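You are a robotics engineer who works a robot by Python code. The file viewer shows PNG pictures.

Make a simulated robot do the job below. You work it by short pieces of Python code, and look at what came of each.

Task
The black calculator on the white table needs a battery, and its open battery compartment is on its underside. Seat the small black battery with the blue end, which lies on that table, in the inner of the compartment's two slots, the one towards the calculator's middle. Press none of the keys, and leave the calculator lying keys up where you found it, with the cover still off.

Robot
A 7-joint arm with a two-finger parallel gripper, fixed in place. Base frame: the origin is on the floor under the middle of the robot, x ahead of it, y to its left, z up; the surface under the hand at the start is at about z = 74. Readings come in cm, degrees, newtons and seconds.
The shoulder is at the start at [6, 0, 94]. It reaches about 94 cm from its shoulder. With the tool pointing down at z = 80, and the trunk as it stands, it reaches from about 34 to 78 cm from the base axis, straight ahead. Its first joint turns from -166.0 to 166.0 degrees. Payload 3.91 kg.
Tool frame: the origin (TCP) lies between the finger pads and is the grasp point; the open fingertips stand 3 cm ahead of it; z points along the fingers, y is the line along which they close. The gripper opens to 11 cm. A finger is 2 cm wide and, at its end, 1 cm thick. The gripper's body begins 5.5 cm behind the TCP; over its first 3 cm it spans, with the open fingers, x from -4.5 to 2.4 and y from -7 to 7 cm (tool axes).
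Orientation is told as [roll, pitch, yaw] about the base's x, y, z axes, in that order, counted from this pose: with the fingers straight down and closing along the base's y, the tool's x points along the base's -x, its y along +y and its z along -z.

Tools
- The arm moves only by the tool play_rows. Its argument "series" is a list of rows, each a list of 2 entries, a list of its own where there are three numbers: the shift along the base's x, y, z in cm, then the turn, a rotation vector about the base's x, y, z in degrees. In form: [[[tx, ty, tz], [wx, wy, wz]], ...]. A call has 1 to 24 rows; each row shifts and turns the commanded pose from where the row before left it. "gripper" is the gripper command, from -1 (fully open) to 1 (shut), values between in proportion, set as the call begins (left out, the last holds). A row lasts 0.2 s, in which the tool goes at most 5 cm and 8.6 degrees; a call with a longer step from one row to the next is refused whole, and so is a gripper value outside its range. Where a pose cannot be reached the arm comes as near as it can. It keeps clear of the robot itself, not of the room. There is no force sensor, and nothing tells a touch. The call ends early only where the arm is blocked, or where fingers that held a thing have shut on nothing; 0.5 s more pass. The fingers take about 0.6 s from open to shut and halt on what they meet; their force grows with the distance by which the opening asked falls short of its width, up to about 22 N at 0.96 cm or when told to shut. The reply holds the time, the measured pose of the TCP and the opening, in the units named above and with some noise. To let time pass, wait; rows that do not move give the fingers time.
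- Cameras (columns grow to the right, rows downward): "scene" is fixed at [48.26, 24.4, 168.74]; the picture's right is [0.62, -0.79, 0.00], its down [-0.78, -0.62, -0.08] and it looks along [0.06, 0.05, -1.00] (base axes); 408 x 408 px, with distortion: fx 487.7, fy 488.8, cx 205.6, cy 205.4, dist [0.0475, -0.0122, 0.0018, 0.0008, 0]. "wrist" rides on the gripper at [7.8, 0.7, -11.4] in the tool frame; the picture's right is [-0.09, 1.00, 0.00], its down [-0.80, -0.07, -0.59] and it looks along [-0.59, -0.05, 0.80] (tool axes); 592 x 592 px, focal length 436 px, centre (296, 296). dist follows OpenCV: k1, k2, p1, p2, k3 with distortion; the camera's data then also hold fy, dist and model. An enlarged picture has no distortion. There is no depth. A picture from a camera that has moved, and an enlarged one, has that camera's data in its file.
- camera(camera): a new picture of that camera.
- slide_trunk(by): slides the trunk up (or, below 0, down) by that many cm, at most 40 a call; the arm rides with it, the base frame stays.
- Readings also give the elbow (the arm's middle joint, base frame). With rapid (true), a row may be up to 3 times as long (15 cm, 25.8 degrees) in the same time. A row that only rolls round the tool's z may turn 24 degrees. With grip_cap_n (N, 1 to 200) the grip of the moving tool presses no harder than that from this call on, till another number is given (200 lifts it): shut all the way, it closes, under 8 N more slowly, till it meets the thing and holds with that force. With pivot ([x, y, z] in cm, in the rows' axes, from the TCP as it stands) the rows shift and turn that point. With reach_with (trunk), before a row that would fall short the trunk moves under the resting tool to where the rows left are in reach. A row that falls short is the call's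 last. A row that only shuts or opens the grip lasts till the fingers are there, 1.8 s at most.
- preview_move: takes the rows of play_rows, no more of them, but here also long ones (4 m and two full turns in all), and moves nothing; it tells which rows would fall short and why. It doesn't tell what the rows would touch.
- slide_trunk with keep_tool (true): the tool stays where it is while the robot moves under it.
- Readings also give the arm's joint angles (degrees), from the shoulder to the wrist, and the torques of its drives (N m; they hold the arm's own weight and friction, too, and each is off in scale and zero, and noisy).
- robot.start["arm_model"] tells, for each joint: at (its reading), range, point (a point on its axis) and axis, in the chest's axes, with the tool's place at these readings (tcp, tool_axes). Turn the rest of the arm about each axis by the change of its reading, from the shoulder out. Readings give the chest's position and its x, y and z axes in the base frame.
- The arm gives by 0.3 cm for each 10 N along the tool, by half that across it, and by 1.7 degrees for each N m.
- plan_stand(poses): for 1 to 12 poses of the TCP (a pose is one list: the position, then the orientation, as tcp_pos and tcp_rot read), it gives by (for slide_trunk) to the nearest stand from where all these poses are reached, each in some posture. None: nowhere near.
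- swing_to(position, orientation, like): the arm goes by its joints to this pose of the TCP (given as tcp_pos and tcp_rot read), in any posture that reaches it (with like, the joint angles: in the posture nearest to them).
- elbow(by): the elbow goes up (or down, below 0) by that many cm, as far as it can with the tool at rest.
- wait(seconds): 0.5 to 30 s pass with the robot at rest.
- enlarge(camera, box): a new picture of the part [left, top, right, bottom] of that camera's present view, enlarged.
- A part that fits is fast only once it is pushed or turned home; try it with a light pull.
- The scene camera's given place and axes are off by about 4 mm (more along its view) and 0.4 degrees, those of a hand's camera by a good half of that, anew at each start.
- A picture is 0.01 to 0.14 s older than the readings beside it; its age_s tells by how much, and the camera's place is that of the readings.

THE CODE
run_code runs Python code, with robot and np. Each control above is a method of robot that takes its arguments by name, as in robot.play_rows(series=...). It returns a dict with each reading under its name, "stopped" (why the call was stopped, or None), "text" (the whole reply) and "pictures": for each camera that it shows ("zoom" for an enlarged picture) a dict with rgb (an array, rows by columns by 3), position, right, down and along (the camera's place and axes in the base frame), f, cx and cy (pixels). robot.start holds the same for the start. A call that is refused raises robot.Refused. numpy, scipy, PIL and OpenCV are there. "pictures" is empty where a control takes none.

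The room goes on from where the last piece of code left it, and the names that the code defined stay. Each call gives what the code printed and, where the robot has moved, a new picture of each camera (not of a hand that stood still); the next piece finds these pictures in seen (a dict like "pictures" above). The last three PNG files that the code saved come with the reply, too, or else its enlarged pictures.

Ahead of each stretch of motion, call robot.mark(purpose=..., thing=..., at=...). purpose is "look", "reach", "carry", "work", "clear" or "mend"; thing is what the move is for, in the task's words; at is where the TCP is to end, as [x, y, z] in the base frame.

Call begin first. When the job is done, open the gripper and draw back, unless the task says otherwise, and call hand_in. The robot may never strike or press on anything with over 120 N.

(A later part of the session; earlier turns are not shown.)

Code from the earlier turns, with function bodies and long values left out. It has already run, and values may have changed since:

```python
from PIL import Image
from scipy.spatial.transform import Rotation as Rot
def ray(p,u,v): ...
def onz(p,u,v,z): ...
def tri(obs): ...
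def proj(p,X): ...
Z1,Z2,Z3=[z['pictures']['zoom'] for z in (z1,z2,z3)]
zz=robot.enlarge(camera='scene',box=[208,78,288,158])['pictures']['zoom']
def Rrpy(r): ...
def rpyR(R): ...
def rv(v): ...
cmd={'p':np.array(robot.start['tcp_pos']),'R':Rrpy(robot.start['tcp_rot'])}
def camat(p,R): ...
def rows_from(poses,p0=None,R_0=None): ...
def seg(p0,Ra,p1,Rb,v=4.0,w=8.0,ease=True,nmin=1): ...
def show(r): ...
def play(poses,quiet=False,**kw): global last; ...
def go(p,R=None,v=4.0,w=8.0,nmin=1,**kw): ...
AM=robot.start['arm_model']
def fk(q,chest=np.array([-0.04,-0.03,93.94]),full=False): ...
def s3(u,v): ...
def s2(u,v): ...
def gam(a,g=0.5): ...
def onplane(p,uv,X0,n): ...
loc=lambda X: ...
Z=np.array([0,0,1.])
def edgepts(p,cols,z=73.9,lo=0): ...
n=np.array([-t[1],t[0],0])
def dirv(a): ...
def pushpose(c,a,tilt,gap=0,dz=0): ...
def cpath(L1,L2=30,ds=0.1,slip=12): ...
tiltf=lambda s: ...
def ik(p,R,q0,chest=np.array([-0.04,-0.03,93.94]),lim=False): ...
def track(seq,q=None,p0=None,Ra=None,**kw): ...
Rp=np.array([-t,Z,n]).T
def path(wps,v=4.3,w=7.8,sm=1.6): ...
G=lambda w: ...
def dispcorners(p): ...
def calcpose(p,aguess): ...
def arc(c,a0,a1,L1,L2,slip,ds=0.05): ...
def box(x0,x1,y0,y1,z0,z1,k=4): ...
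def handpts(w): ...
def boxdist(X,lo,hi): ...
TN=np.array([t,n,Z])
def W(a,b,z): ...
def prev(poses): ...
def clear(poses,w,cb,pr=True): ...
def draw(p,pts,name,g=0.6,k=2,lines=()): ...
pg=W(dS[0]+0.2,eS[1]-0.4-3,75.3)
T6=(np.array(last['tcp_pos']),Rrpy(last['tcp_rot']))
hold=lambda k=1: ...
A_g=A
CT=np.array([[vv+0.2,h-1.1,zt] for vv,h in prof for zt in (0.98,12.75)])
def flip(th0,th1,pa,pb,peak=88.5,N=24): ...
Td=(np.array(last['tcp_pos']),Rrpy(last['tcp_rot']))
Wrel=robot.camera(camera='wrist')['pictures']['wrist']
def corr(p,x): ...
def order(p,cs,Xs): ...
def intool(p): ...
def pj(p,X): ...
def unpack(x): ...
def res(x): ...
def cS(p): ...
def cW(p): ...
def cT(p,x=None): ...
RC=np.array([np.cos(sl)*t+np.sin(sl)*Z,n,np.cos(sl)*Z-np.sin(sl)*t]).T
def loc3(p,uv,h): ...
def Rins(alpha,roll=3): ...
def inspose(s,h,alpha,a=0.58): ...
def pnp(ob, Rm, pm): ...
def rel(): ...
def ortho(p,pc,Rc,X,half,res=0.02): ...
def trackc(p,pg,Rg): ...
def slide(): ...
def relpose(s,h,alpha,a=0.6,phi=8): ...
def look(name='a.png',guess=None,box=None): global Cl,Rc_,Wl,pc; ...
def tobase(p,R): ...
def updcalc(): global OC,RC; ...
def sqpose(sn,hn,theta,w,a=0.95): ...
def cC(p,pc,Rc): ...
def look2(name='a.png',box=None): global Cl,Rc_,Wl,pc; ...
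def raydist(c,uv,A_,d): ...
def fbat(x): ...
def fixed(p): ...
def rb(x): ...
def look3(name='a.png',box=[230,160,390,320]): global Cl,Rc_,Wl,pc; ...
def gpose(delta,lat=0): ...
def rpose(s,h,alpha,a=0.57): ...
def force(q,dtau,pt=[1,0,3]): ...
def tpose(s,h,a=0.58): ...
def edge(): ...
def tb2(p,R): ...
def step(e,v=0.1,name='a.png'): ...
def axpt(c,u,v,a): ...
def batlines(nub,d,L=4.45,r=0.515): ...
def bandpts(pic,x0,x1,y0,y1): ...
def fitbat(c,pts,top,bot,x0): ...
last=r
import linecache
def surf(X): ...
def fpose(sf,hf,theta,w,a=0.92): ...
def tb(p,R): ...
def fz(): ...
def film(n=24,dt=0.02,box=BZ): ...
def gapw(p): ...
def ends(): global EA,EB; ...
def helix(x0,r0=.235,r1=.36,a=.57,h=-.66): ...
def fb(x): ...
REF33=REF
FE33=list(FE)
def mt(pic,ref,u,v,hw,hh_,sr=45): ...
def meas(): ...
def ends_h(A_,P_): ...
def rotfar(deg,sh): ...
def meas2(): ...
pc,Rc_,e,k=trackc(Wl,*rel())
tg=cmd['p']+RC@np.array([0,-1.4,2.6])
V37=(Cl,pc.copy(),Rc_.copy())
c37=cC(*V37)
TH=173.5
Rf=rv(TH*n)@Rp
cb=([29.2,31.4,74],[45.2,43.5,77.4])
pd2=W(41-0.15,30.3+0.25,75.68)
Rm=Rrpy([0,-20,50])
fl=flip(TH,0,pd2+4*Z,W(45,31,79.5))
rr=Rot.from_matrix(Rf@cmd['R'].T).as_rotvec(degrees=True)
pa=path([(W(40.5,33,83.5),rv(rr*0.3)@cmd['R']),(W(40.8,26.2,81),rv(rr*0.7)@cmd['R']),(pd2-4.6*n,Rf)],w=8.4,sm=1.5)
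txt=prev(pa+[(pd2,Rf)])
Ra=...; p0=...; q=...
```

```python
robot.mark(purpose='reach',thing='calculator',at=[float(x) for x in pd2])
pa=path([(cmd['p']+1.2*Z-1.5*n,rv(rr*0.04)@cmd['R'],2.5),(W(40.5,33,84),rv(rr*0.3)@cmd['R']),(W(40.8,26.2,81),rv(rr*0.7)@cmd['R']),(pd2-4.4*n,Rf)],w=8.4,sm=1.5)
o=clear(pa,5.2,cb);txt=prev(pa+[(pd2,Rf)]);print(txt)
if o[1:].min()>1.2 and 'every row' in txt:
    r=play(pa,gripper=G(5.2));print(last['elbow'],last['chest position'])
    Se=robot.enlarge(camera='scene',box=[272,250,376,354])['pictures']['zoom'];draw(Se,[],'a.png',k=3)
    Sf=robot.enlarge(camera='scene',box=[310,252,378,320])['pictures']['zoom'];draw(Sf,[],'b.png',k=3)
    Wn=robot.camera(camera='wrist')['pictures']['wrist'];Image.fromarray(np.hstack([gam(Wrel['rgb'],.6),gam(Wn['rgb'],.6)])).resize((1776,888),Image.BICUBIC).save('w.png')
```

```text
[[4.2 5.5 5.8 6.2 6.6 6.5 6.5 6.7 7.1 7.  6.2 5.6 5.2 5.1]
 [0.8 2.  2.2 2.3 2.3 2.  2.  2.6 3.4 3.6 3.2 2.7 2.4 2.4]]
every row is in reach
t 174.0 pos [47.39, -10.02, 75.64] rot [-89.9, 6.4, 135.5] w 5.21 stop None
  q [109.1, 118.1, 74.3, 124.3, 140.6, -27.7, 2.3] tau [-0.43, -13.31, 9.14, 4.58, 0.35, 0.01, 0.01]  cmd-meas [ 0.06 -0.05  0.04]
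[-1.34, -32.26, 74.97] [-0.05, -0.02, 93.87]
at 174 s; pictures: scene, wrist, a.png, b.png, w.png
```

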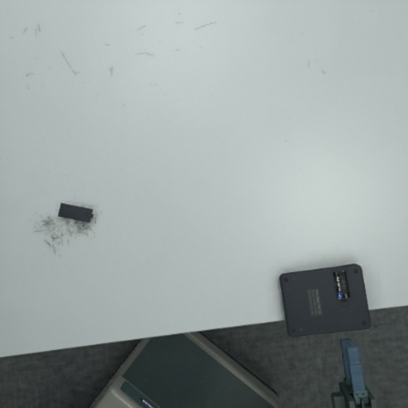

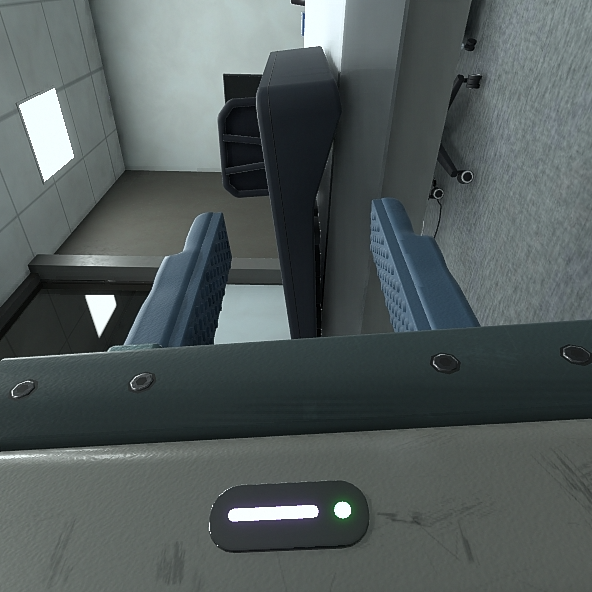

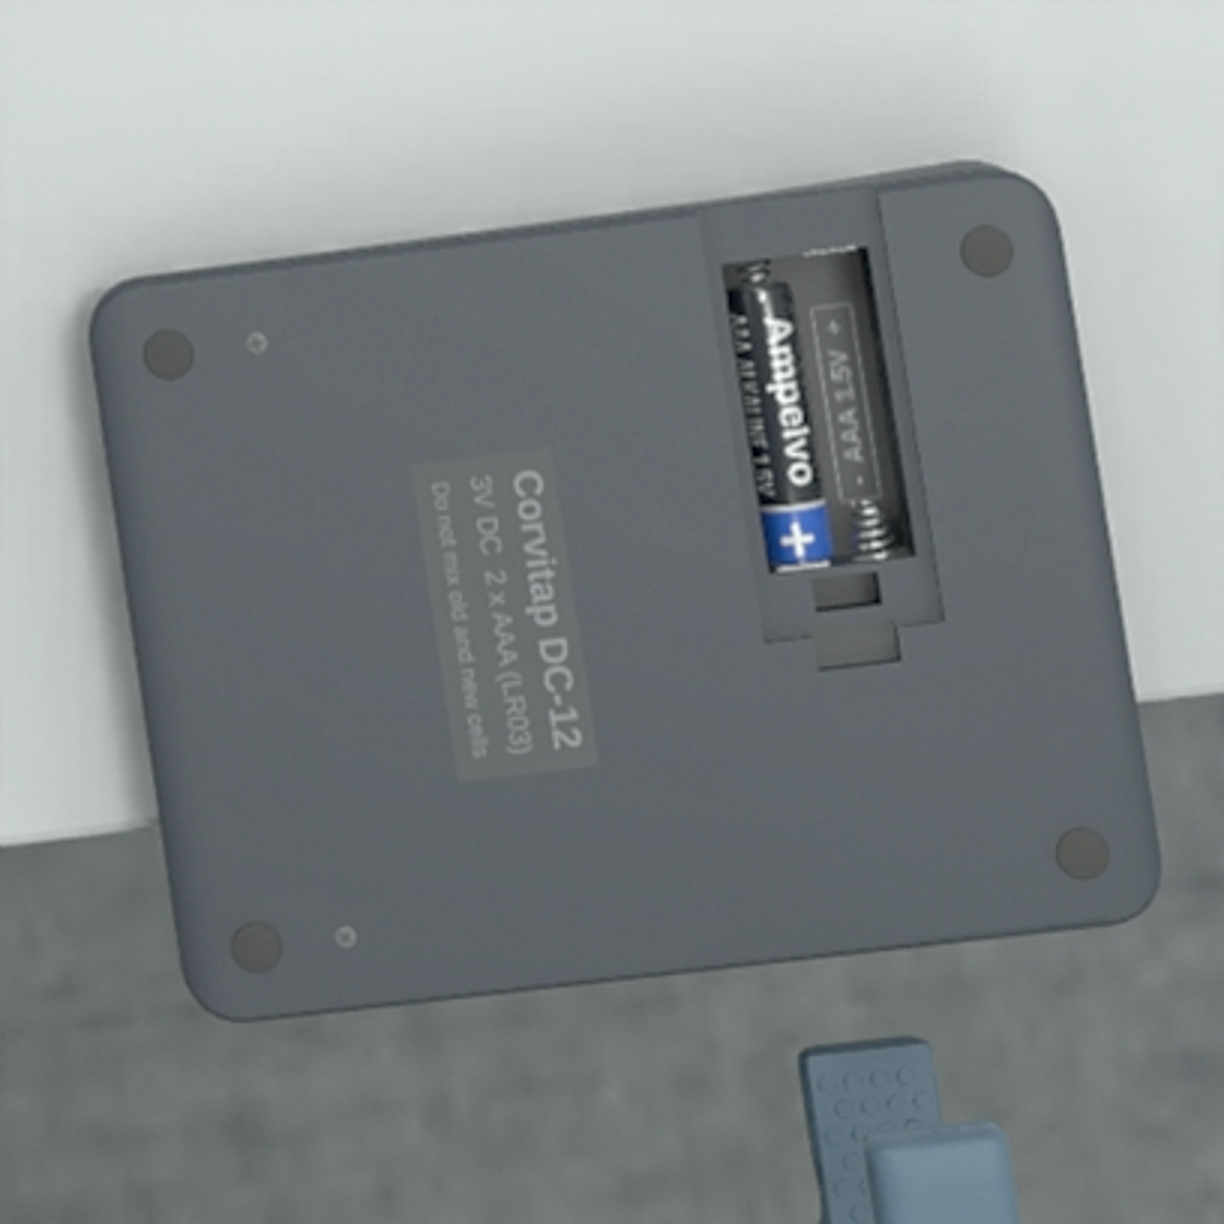

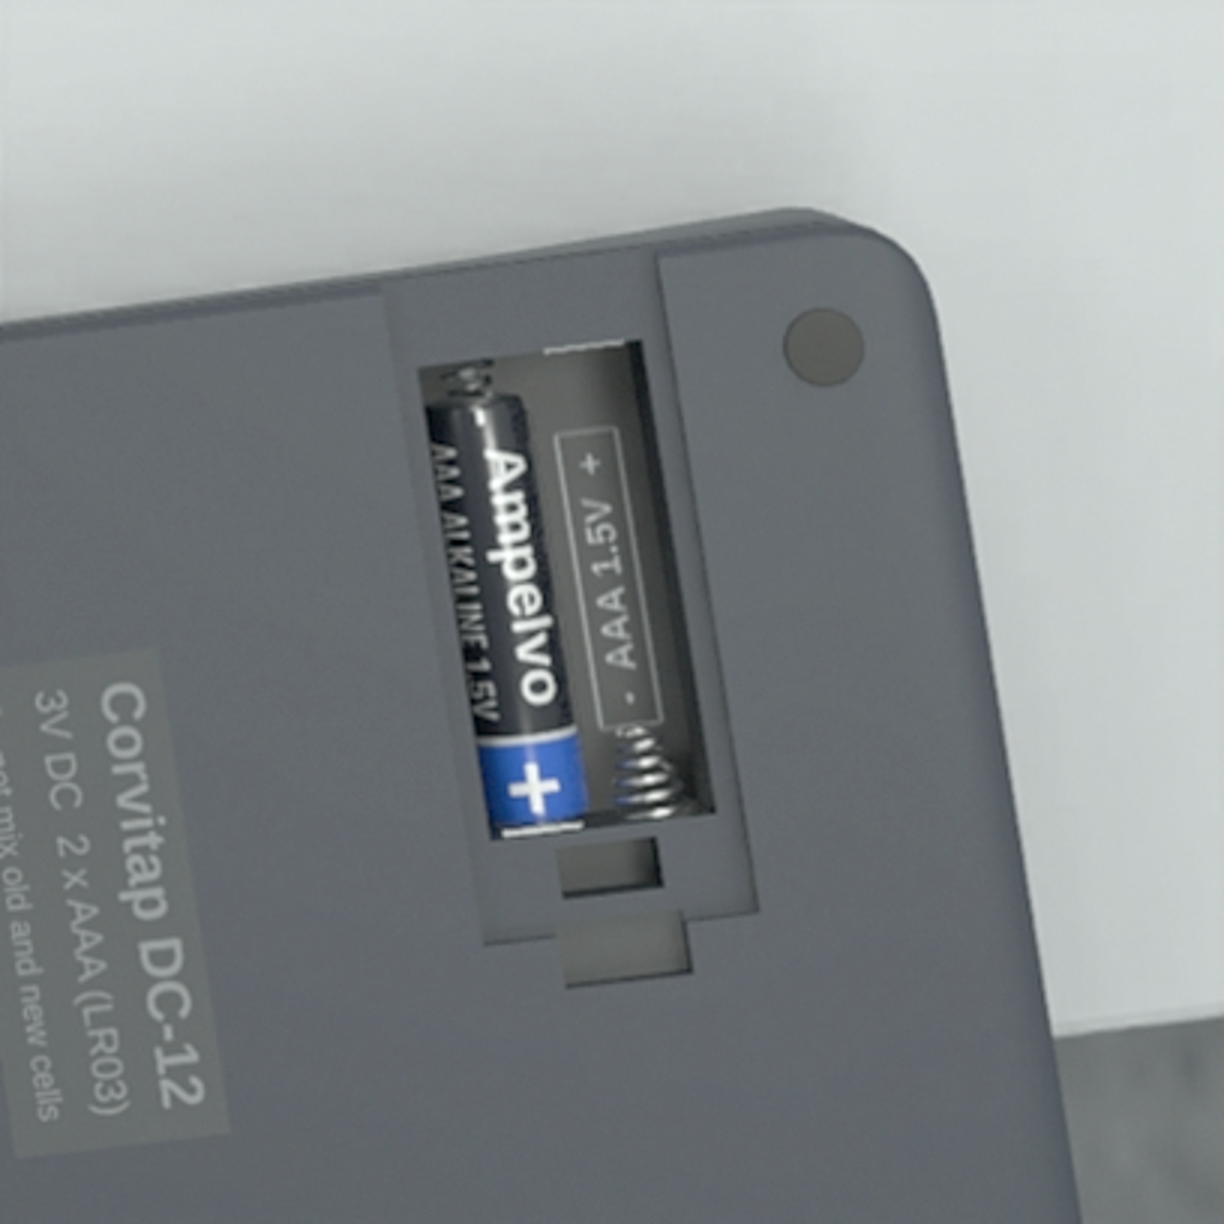

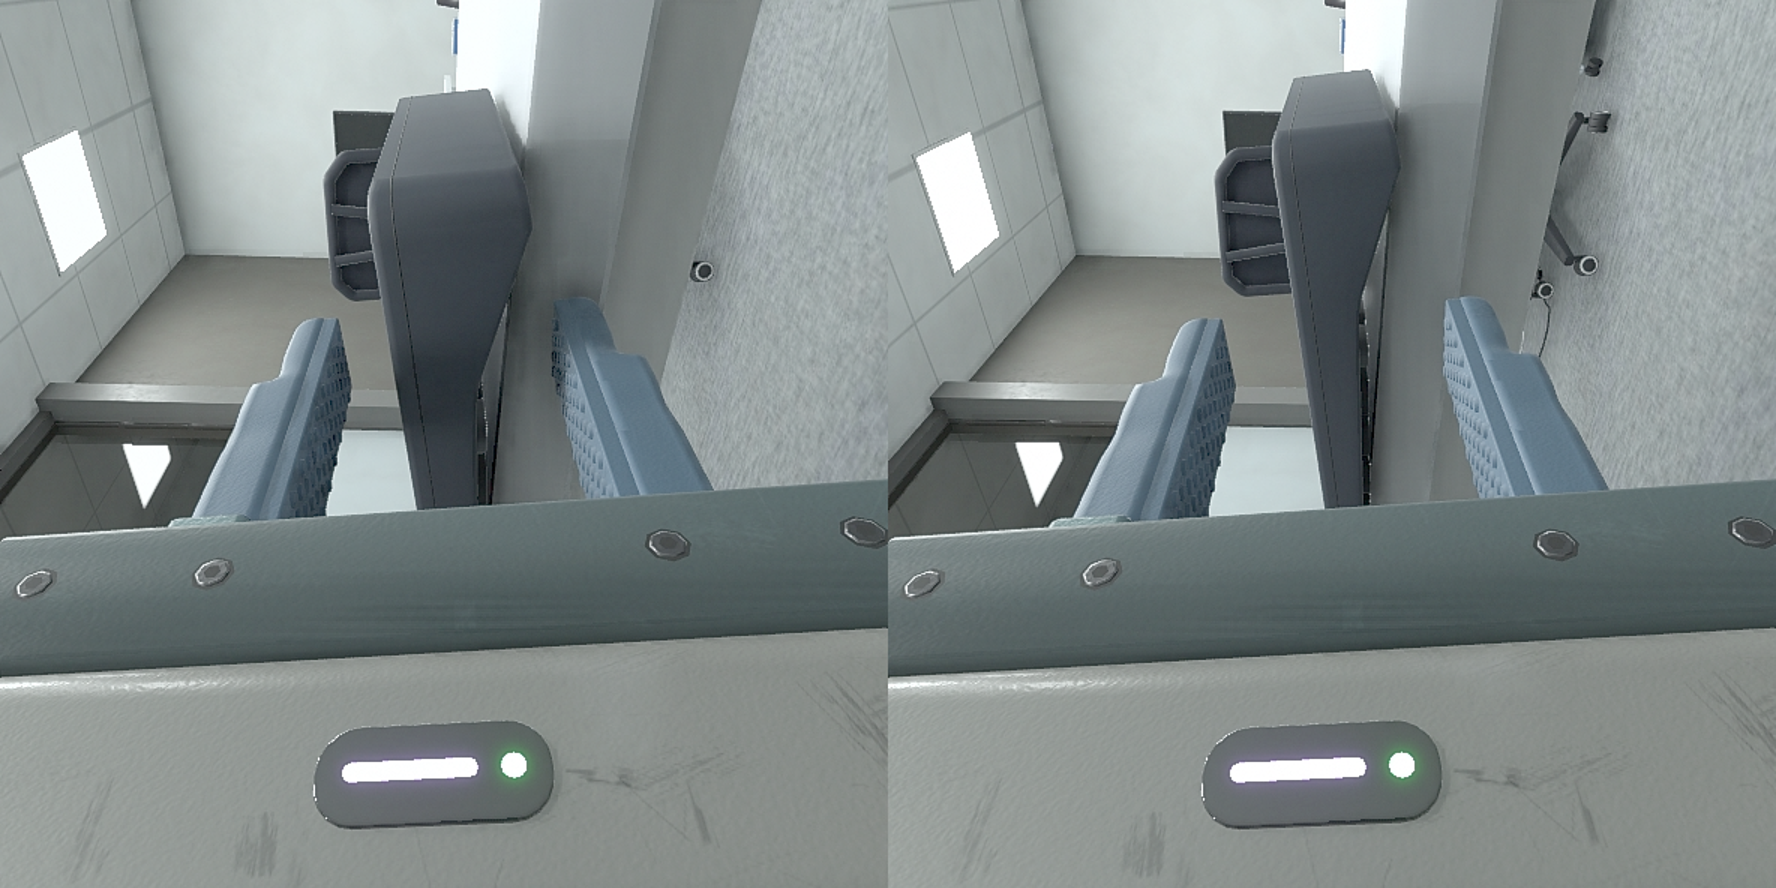

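```python
pd2=W(41-0.17,30.3+0.28,75.68)
robot.mark(purpose='reach',thing='calculator',at=[float(x) for x in pd2])
r=go(pd2,Rf,v=1.6);print((np.array(last['tcp_pos'])-Td[0])@TN.T,Rot.from_matrix(Rrpy(last['tcp_rot'])@Td[1].T).as_rotvec(degrees=True)@TN.T)
Wn=robot.camera(camera='wrist')['pictures']['wrist'];Image.fromarray(np.hstack([gam(Wrel['rgb'][30:350,170:440],.6),gam(Wn['rgb'][30:350,170:440],.6)])).resize((1620,960),Image.BICUBIC).save('w.png')
```

```text
t 175.2 pos [50.46, -6.78, 75.52] rot [-89.8, 6.5, 135.4] w 5.21 stop None
  q [101.8, 117.9, 74.6, 123.7, 138.5, -21.0, 4.4] tau [0.09, -13.42, 9.2, 4.82, 0.29, 0.2, 0.01]  cmd-meas [ 0.08 -0.12  0.16]
[-0.24  0.42 -0.2 ] [-0.3  -0.4  -0.13]
at 175 s; pictures: scene, wrist, w.png
```

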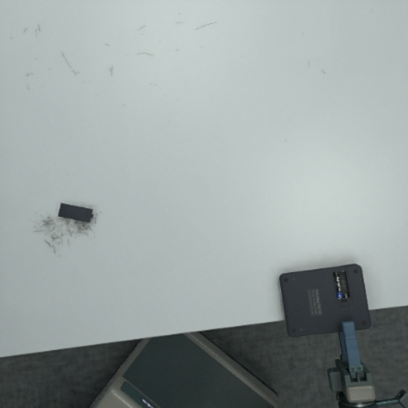

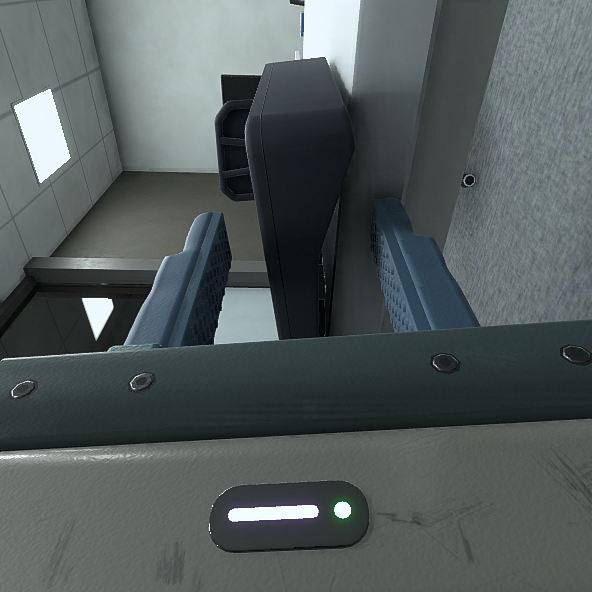

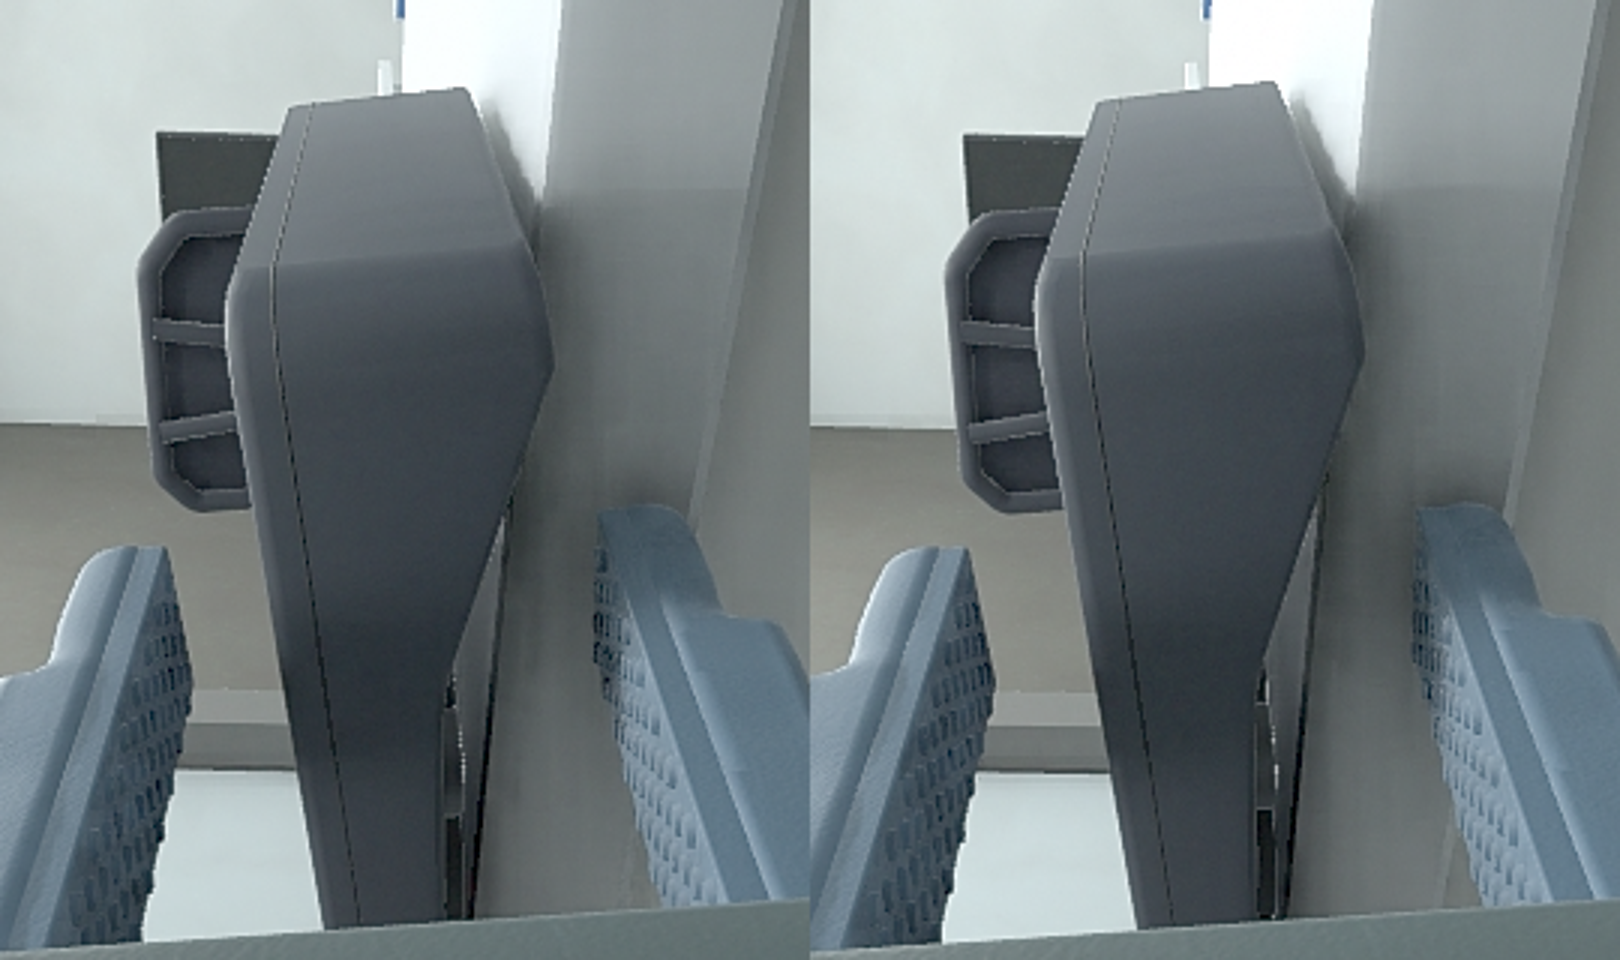

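```python
r=play(hold(1),gripper=1,grip_cap_n=22)
Ag=robot.enlarge(camera='wrist',box=[150,50,450,350])['pictures']['zoom']
if 1.9<last['grip_width']<2.4:
    robot.mark(purpose='carry',thing='calculator',at=[float(x) for x in pd2+4*Z+0.5*n])
    r=play(path([(pd2+2*Z,Rf,1.2),(pd2+4*Z+0.5*n,Rf,1.8)]))
Ah=robot.enlarge(camera='wrist',box=[150,50,450,350])['pictures']['zoom']
Image.fromarray(np.hstack([gam(x['rgb'],.6) for x in (A_g,Ag,Ah)])).save('a.png')
for tt in (42,44,45):
    fl=flip(TH,0,cmd['p'],W(tt,31,79.5));print(tt,prev(fl+[(W(tt,31,75.2),Rp),(W(tt,26.5,75.2),Rp)]))
print([round(float((CT@R.T+p)[:,2].min()-74.0),1) for p,R in fl]);clear(fl,2.2,([0,0,0],[1,1,1]));print(pg@TN.T,T6[0]@TN.T,(CT@Rp.T+W(45,31,75.2))@TN.T)
```

```text
t 175.8 pos [50.44, -6.79, 75.56] rot [-90.0, 6.4, 135.3] w 2.14 stop None
  q [101.9, 118.0, 74.7, 123.7, 138.6, -21.1, 4.3] tau [-0.54, -12.96, 8.21, 3.98, 0.12, 0.02, -0.05]  cmd-meas [ 0.1  -0.11  0.12]
t 177.2 pos [50.68, -6.41, 79.51] rot [-89.9, 6.5, 135.3] w 2.13 stop None
  q [99.5, 112.9, 78.1, 126.6, 139.7, -17.4, 9.2] tau [-0.35, -13.37, 10.54, 3.81, 0.38, 0.27, -0.07]  cmd-meas [ 0.21 -0.13  0.17]
42 every row is in reach
44 every row is in reach
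45 every row is in reach
[4.2, 4.1, 3.9, 3.7, 3.5, 3.4, 3.3, 3.2, 3.2, 3.2, 3.2, 3.3, 3.2, 3.2, 3.2, 3.3, 3.3, 3.4, 3.6, 3.7, 3.9, 4.1, 4.3, 4.4]
[[ 3.8  4.7  5.8  7.   7.7  7.9  8.3  8.9  9.6 10.5 11.3 11.5 10.7 10.   9.3  8.6  8.1  7.8  7.7  6.9  5.8  4.6  3.7  3.3]
 [81.  81.9 83.  84.3 85.7 87.2 88.6 90.1 90.4 90.3 90.  89.8 89.6 89.3 89.1 88.9 88.6 88.2 87.9 87.1 85.5 84.  83.  82.6]]
[45.   30.86 75.3 ] [45.1  30.86 75.22] [[56.2  31.98 74.1 ]
 [56.2  43.75 74.1 ]
 [56.2  31.98 75.2 ]
 [56.2  43.75 75.2 ]
 [54.7  31.98 75.6 ]
 [54.7  43.75 75.6 ]
 [41.56 31.98 77.23]
 [41.56 43.75 77.23]
 [40.85 31.98 77.2 ]
 [40.85 43.75 77.2 ]
 [40.85 31.98 74.1 ]
 [40.85 43.75 74.1 ]]
at 177 s; pictures: scene, wrist, a.png
```

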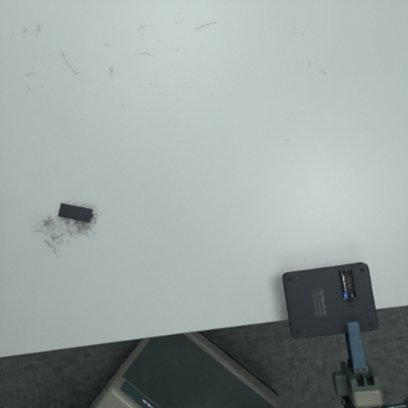

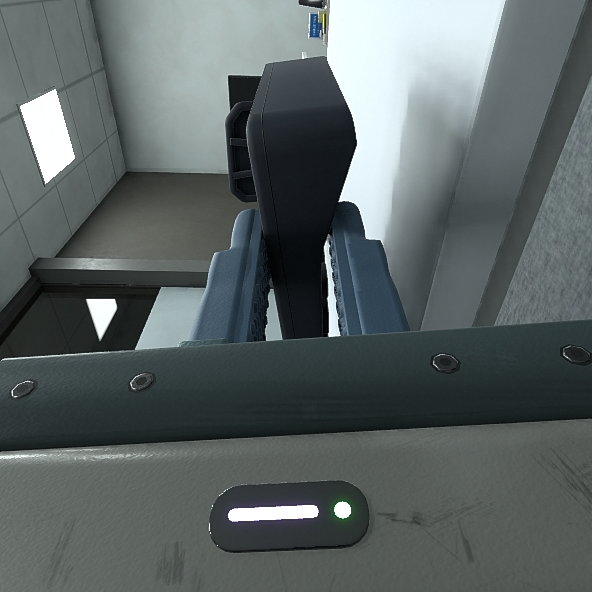

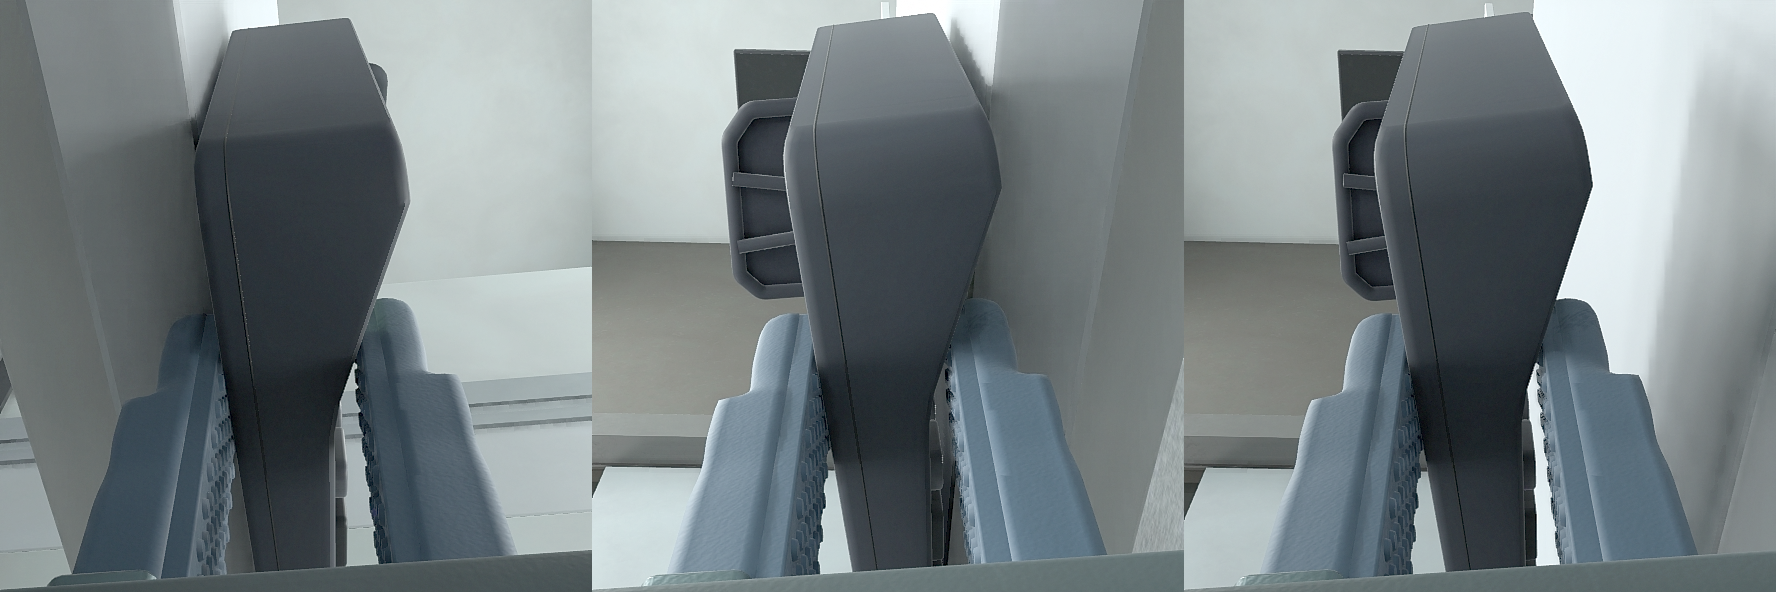

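```python
pf=W(45,30.9,79.0);fl=flip(TH,0,cmd['p'],pf)
robot.mark(purpose='carry',thing='calculator',at=[float(x) for x in pf])
r=play(fl)
Ai=robot.enlarge(camera='wrist',box=[150,50,450,350])['pictures']['zoom']
Image.fromarray(np.hstack([gam(x['rgb'],.6) for x in (A_g,Ah,Ai)])).save('a.png')
Sg=robot.enlarge(camera='scene',box=[248,205,408,365])['pictures']['zoom'];draw(Sg,[],'b.png',k=3)
```

```text
t 182.4 pos [53.65, -9.71, 78.95] rot [89.7, 0.3, -44.8] w 2.13 stop None
  q [97.5, 117.8, 83.6, 118.8, 135.1, -25.5, -160.5] tau [-0.67, -14.79, 10.35, 4.89, 0.64, 0.49, 0.03]  cmd-meas [0.09 0.11 0.05]
at 182 s; pictures: scene, wrist, a.png, b.png
```

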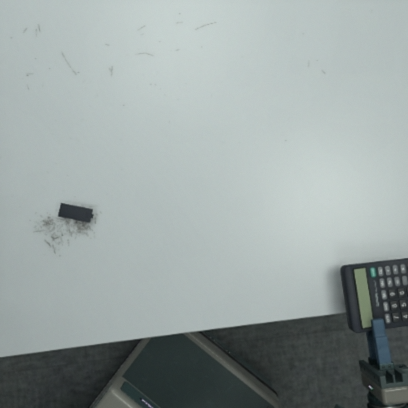

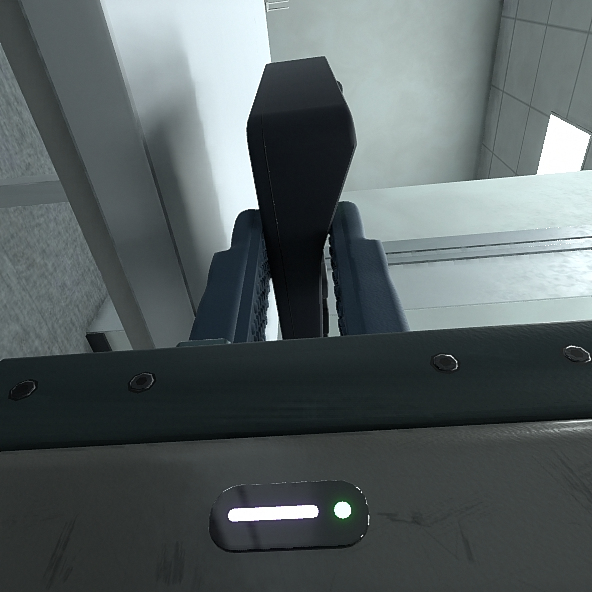

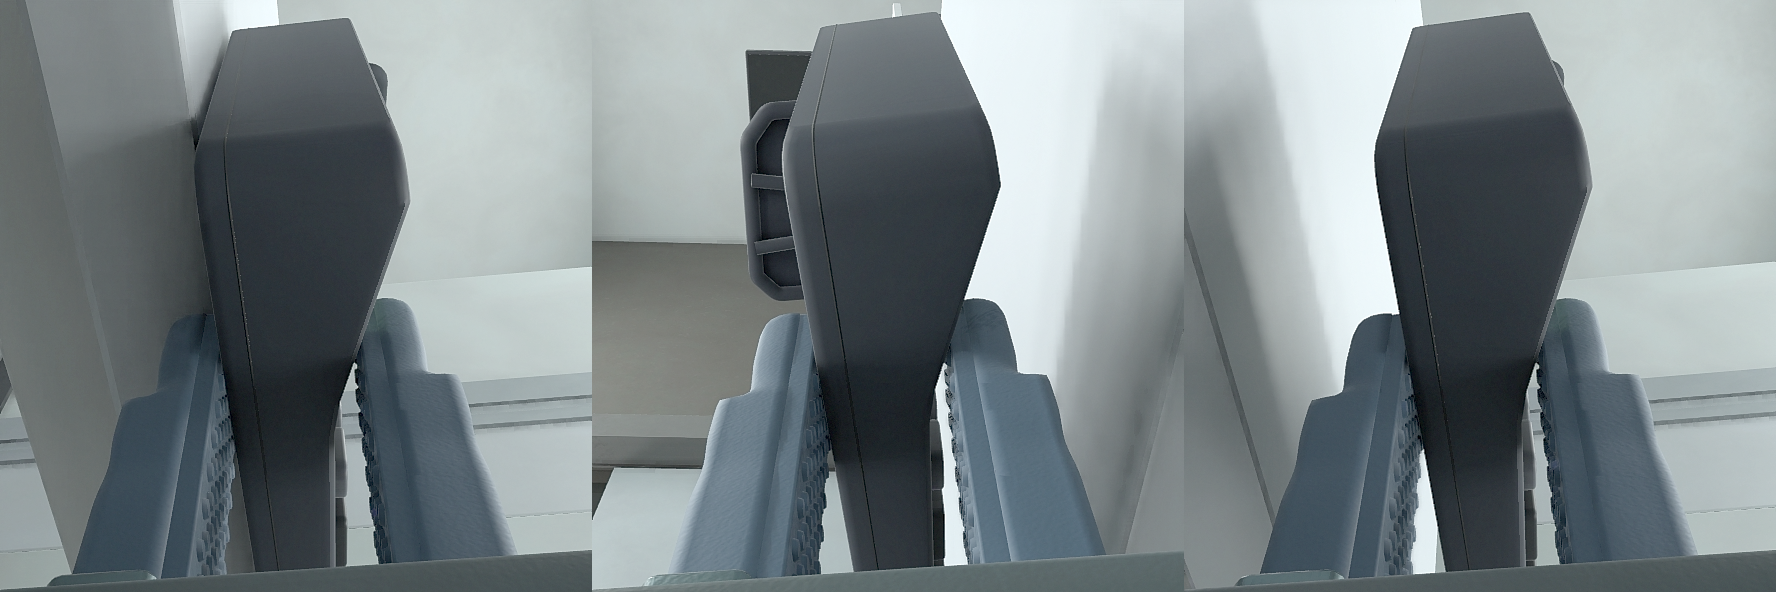

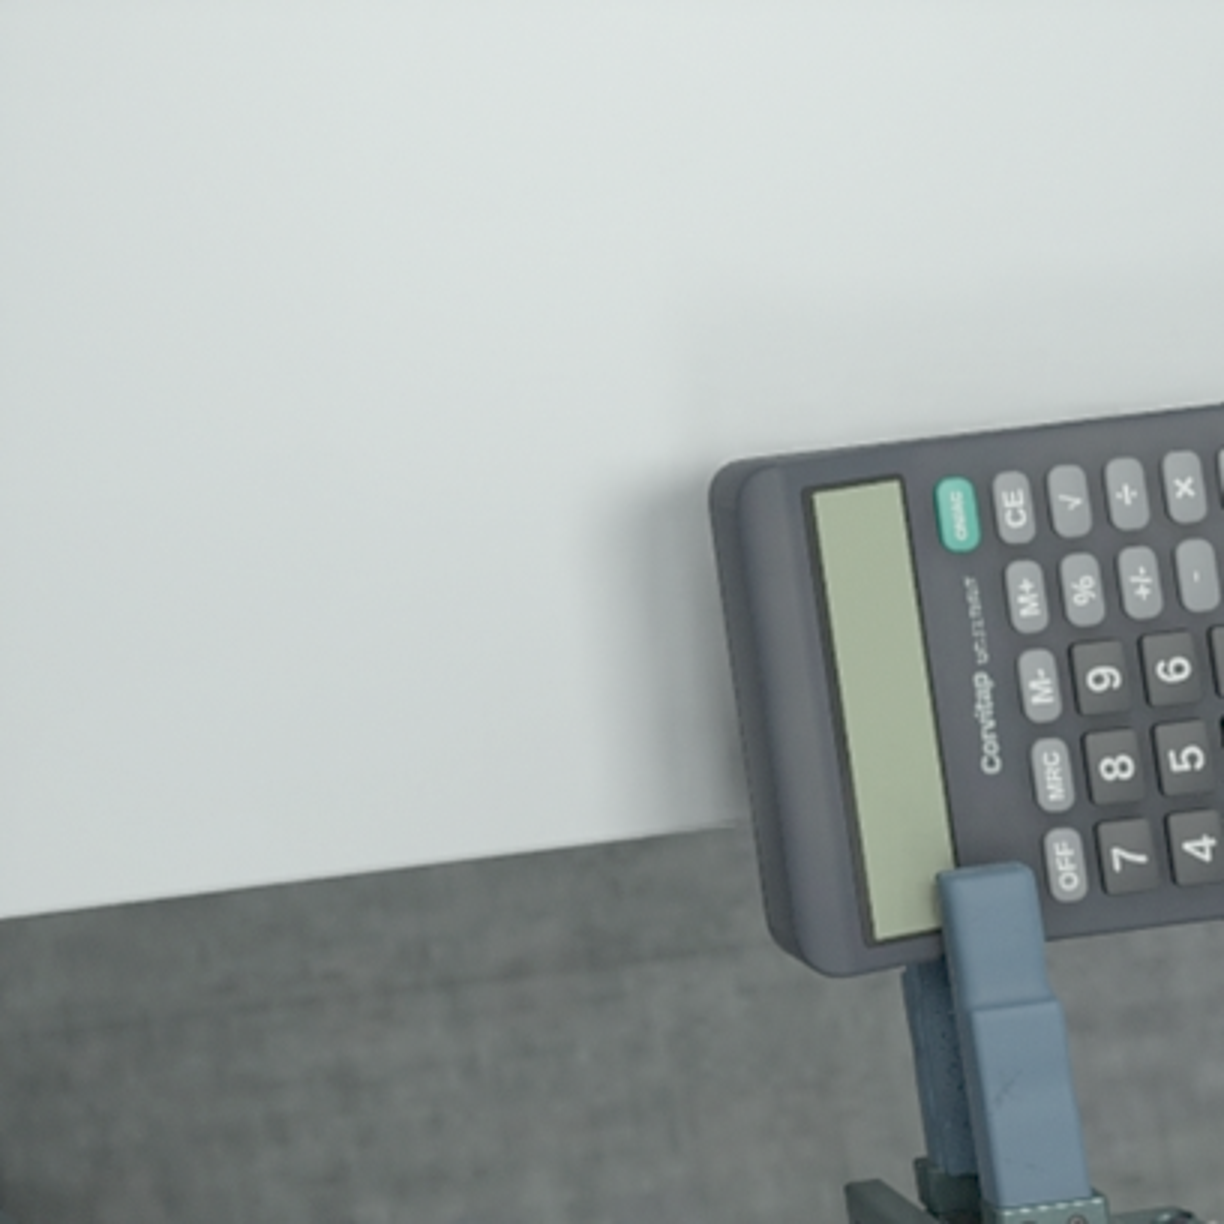

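```python
ps=W(45,30.84,75.22)
robot.mark(purpose='carry',thing='calculator',at=[float(x) for x in ps])
r=play(path([(ps+0.8*Z,Rp,1.3),(ps,Rp,0.4)],sm=1.4));print(np.array(last['tcp_pos'])@TN.T)
Aj=robot.enlarge(camera='wrist',box=[150,50,450,350])['pictures']['zoom']
Image.fromarray(np.hstack([gam(x['rgb'][:400,50:450],.6) for x in (A_g,Aj)])).resize((1600,800),Image.BICUBIC).save('a.png')
```

```text
t 183.8 pos [53.39, -9.54, 75.28] rot [90.4, 0.4, -44.6] w 2.13 stop None
  q [98.2, 118.8, 78.6, 116.2, 143.2, -25.5, -172.7] tau [-0.17, -14.24, 9.13, 3.71, 0.0, -0.02, -0.15]  cmd-meas [ 0.31 -0.1  -0.06]
[44.71 30.7  75.28]
at 184 s; pictures: scene, wrist, a.png
```

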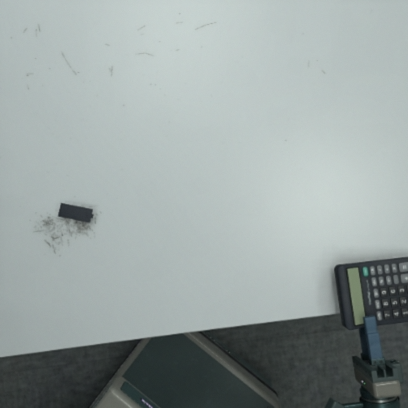

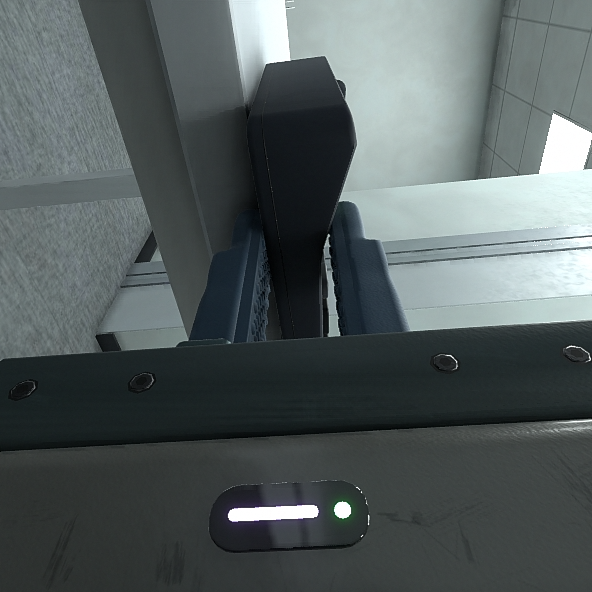

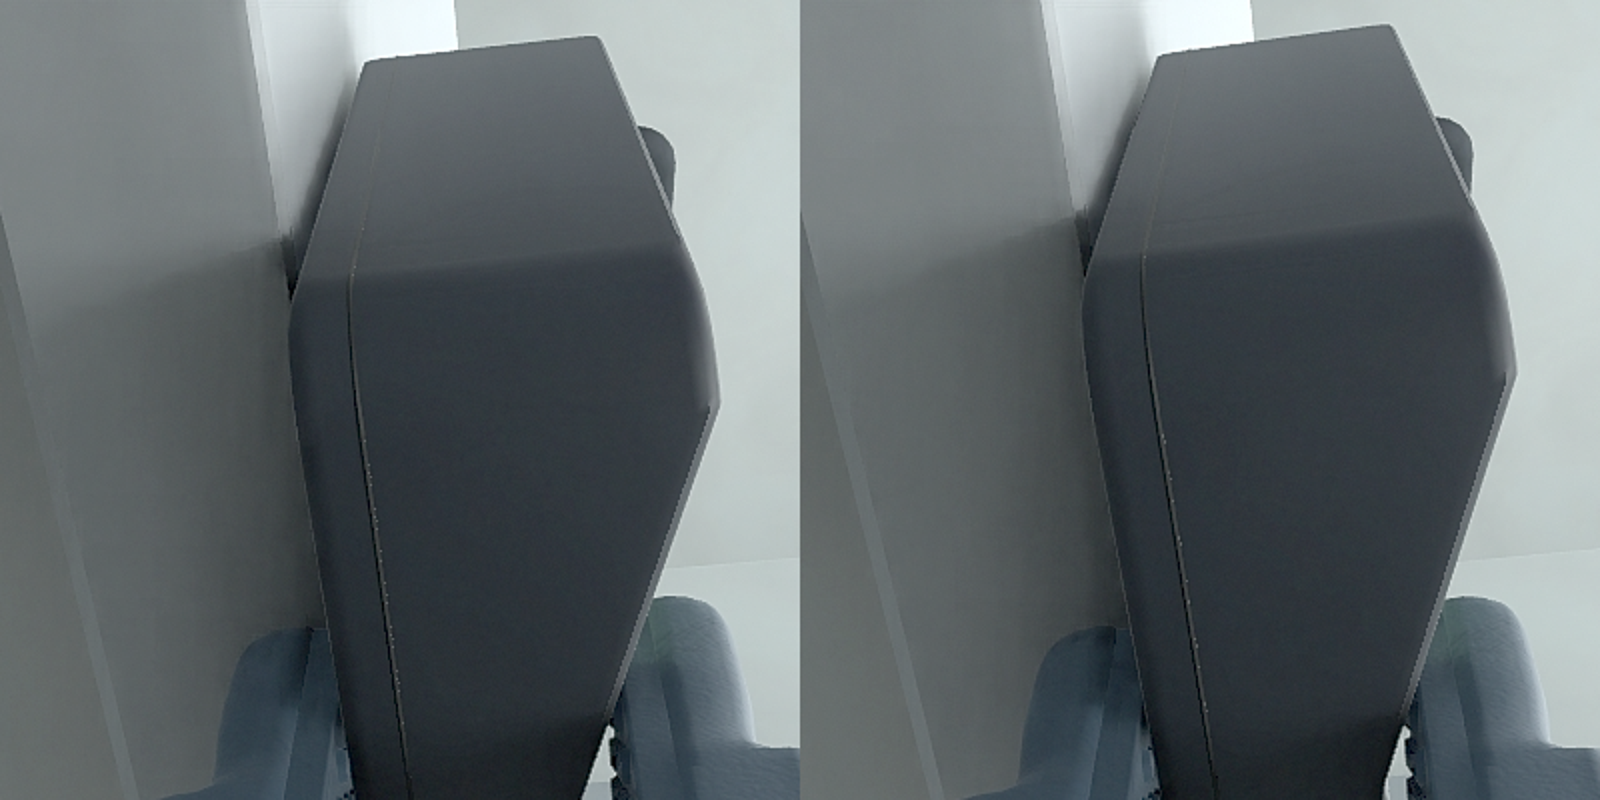

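```python
robot.mark(purpose='clear',thing='calculator',at=[float(x) for x in ps-3.5*n])
r=play(hold(1),gripper=G(8.4),grip_cap_n=200)
Sh=robot.enlarge(camera='scene',box=[318,245,408,335])['pictures']['zoom'];draw(Sh,[],'a.png',k=3)
def cpose(p,ag,z0=74.0):
    cs=dispcorners(p);c=cS(p);X=np.array([onz(c,*u_,76.5) for u_ in cs]);vv=dirv(ag);uu=dirv(ag-90)
    o=np.argsort(X@vv);B=sorted(o[:2],key=lambda i:X[i]@uu);T=sorted(o[2:],key=lambda i:X[i]@uu)
    P_=np.array([onz(c,*cs[i],z0+h) for i,h in zip(B+T,(2.2,2.2,3.04,3.04))]);return P_
for nm_,p,ag in (('Z1',Z1,43),('zz',zz,43),('now',Sh,135)):
    try:
        P_=cpose(p,ag);d=P_[3]-P_[2];print(nm_,(P_@TN.T)[:,:2].ravel(),np.degrees(np.arctan2(d[1],d[0]))+90,P_[:2].mean(0))
    except Exception as e: print(nm_,repr(e)[:200])
draw(Z1,[],'b.png',k=3)
```

```text
t 184.6 pos [53.52, -9.54, 75.08] rot [89.6, 0.0, -44.8] w 8.43 stop None
  q [97.9, 118.1, 78.5, 116.1, 142.8, -25.2, -172.3] tau [-0.78, -13.96, 10.05, 4.15, 0.42, 0.01, 0.0]  cmd-meas [ 0.18 -0.1   0.14]
Z1 [22.84 75.42 33.12 74.96 22.94 77.67 33.19 77.21] 42.82596376548153 [72.72 33.89 76.2 ]
zz [22.85 75.43 33.1  74.98 22.96 77.66 33.19 77.21] 42.86052670663447 [72.72 33.91 76.2 ]
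now [44.34 32.4  44.5  42.55 42.11 32.37 42.27 42.57] 134.5152408223077 [57.94 -4.51 76.2 ]
at 185 s; pictures: scene, wrist, a.png, b.png
```

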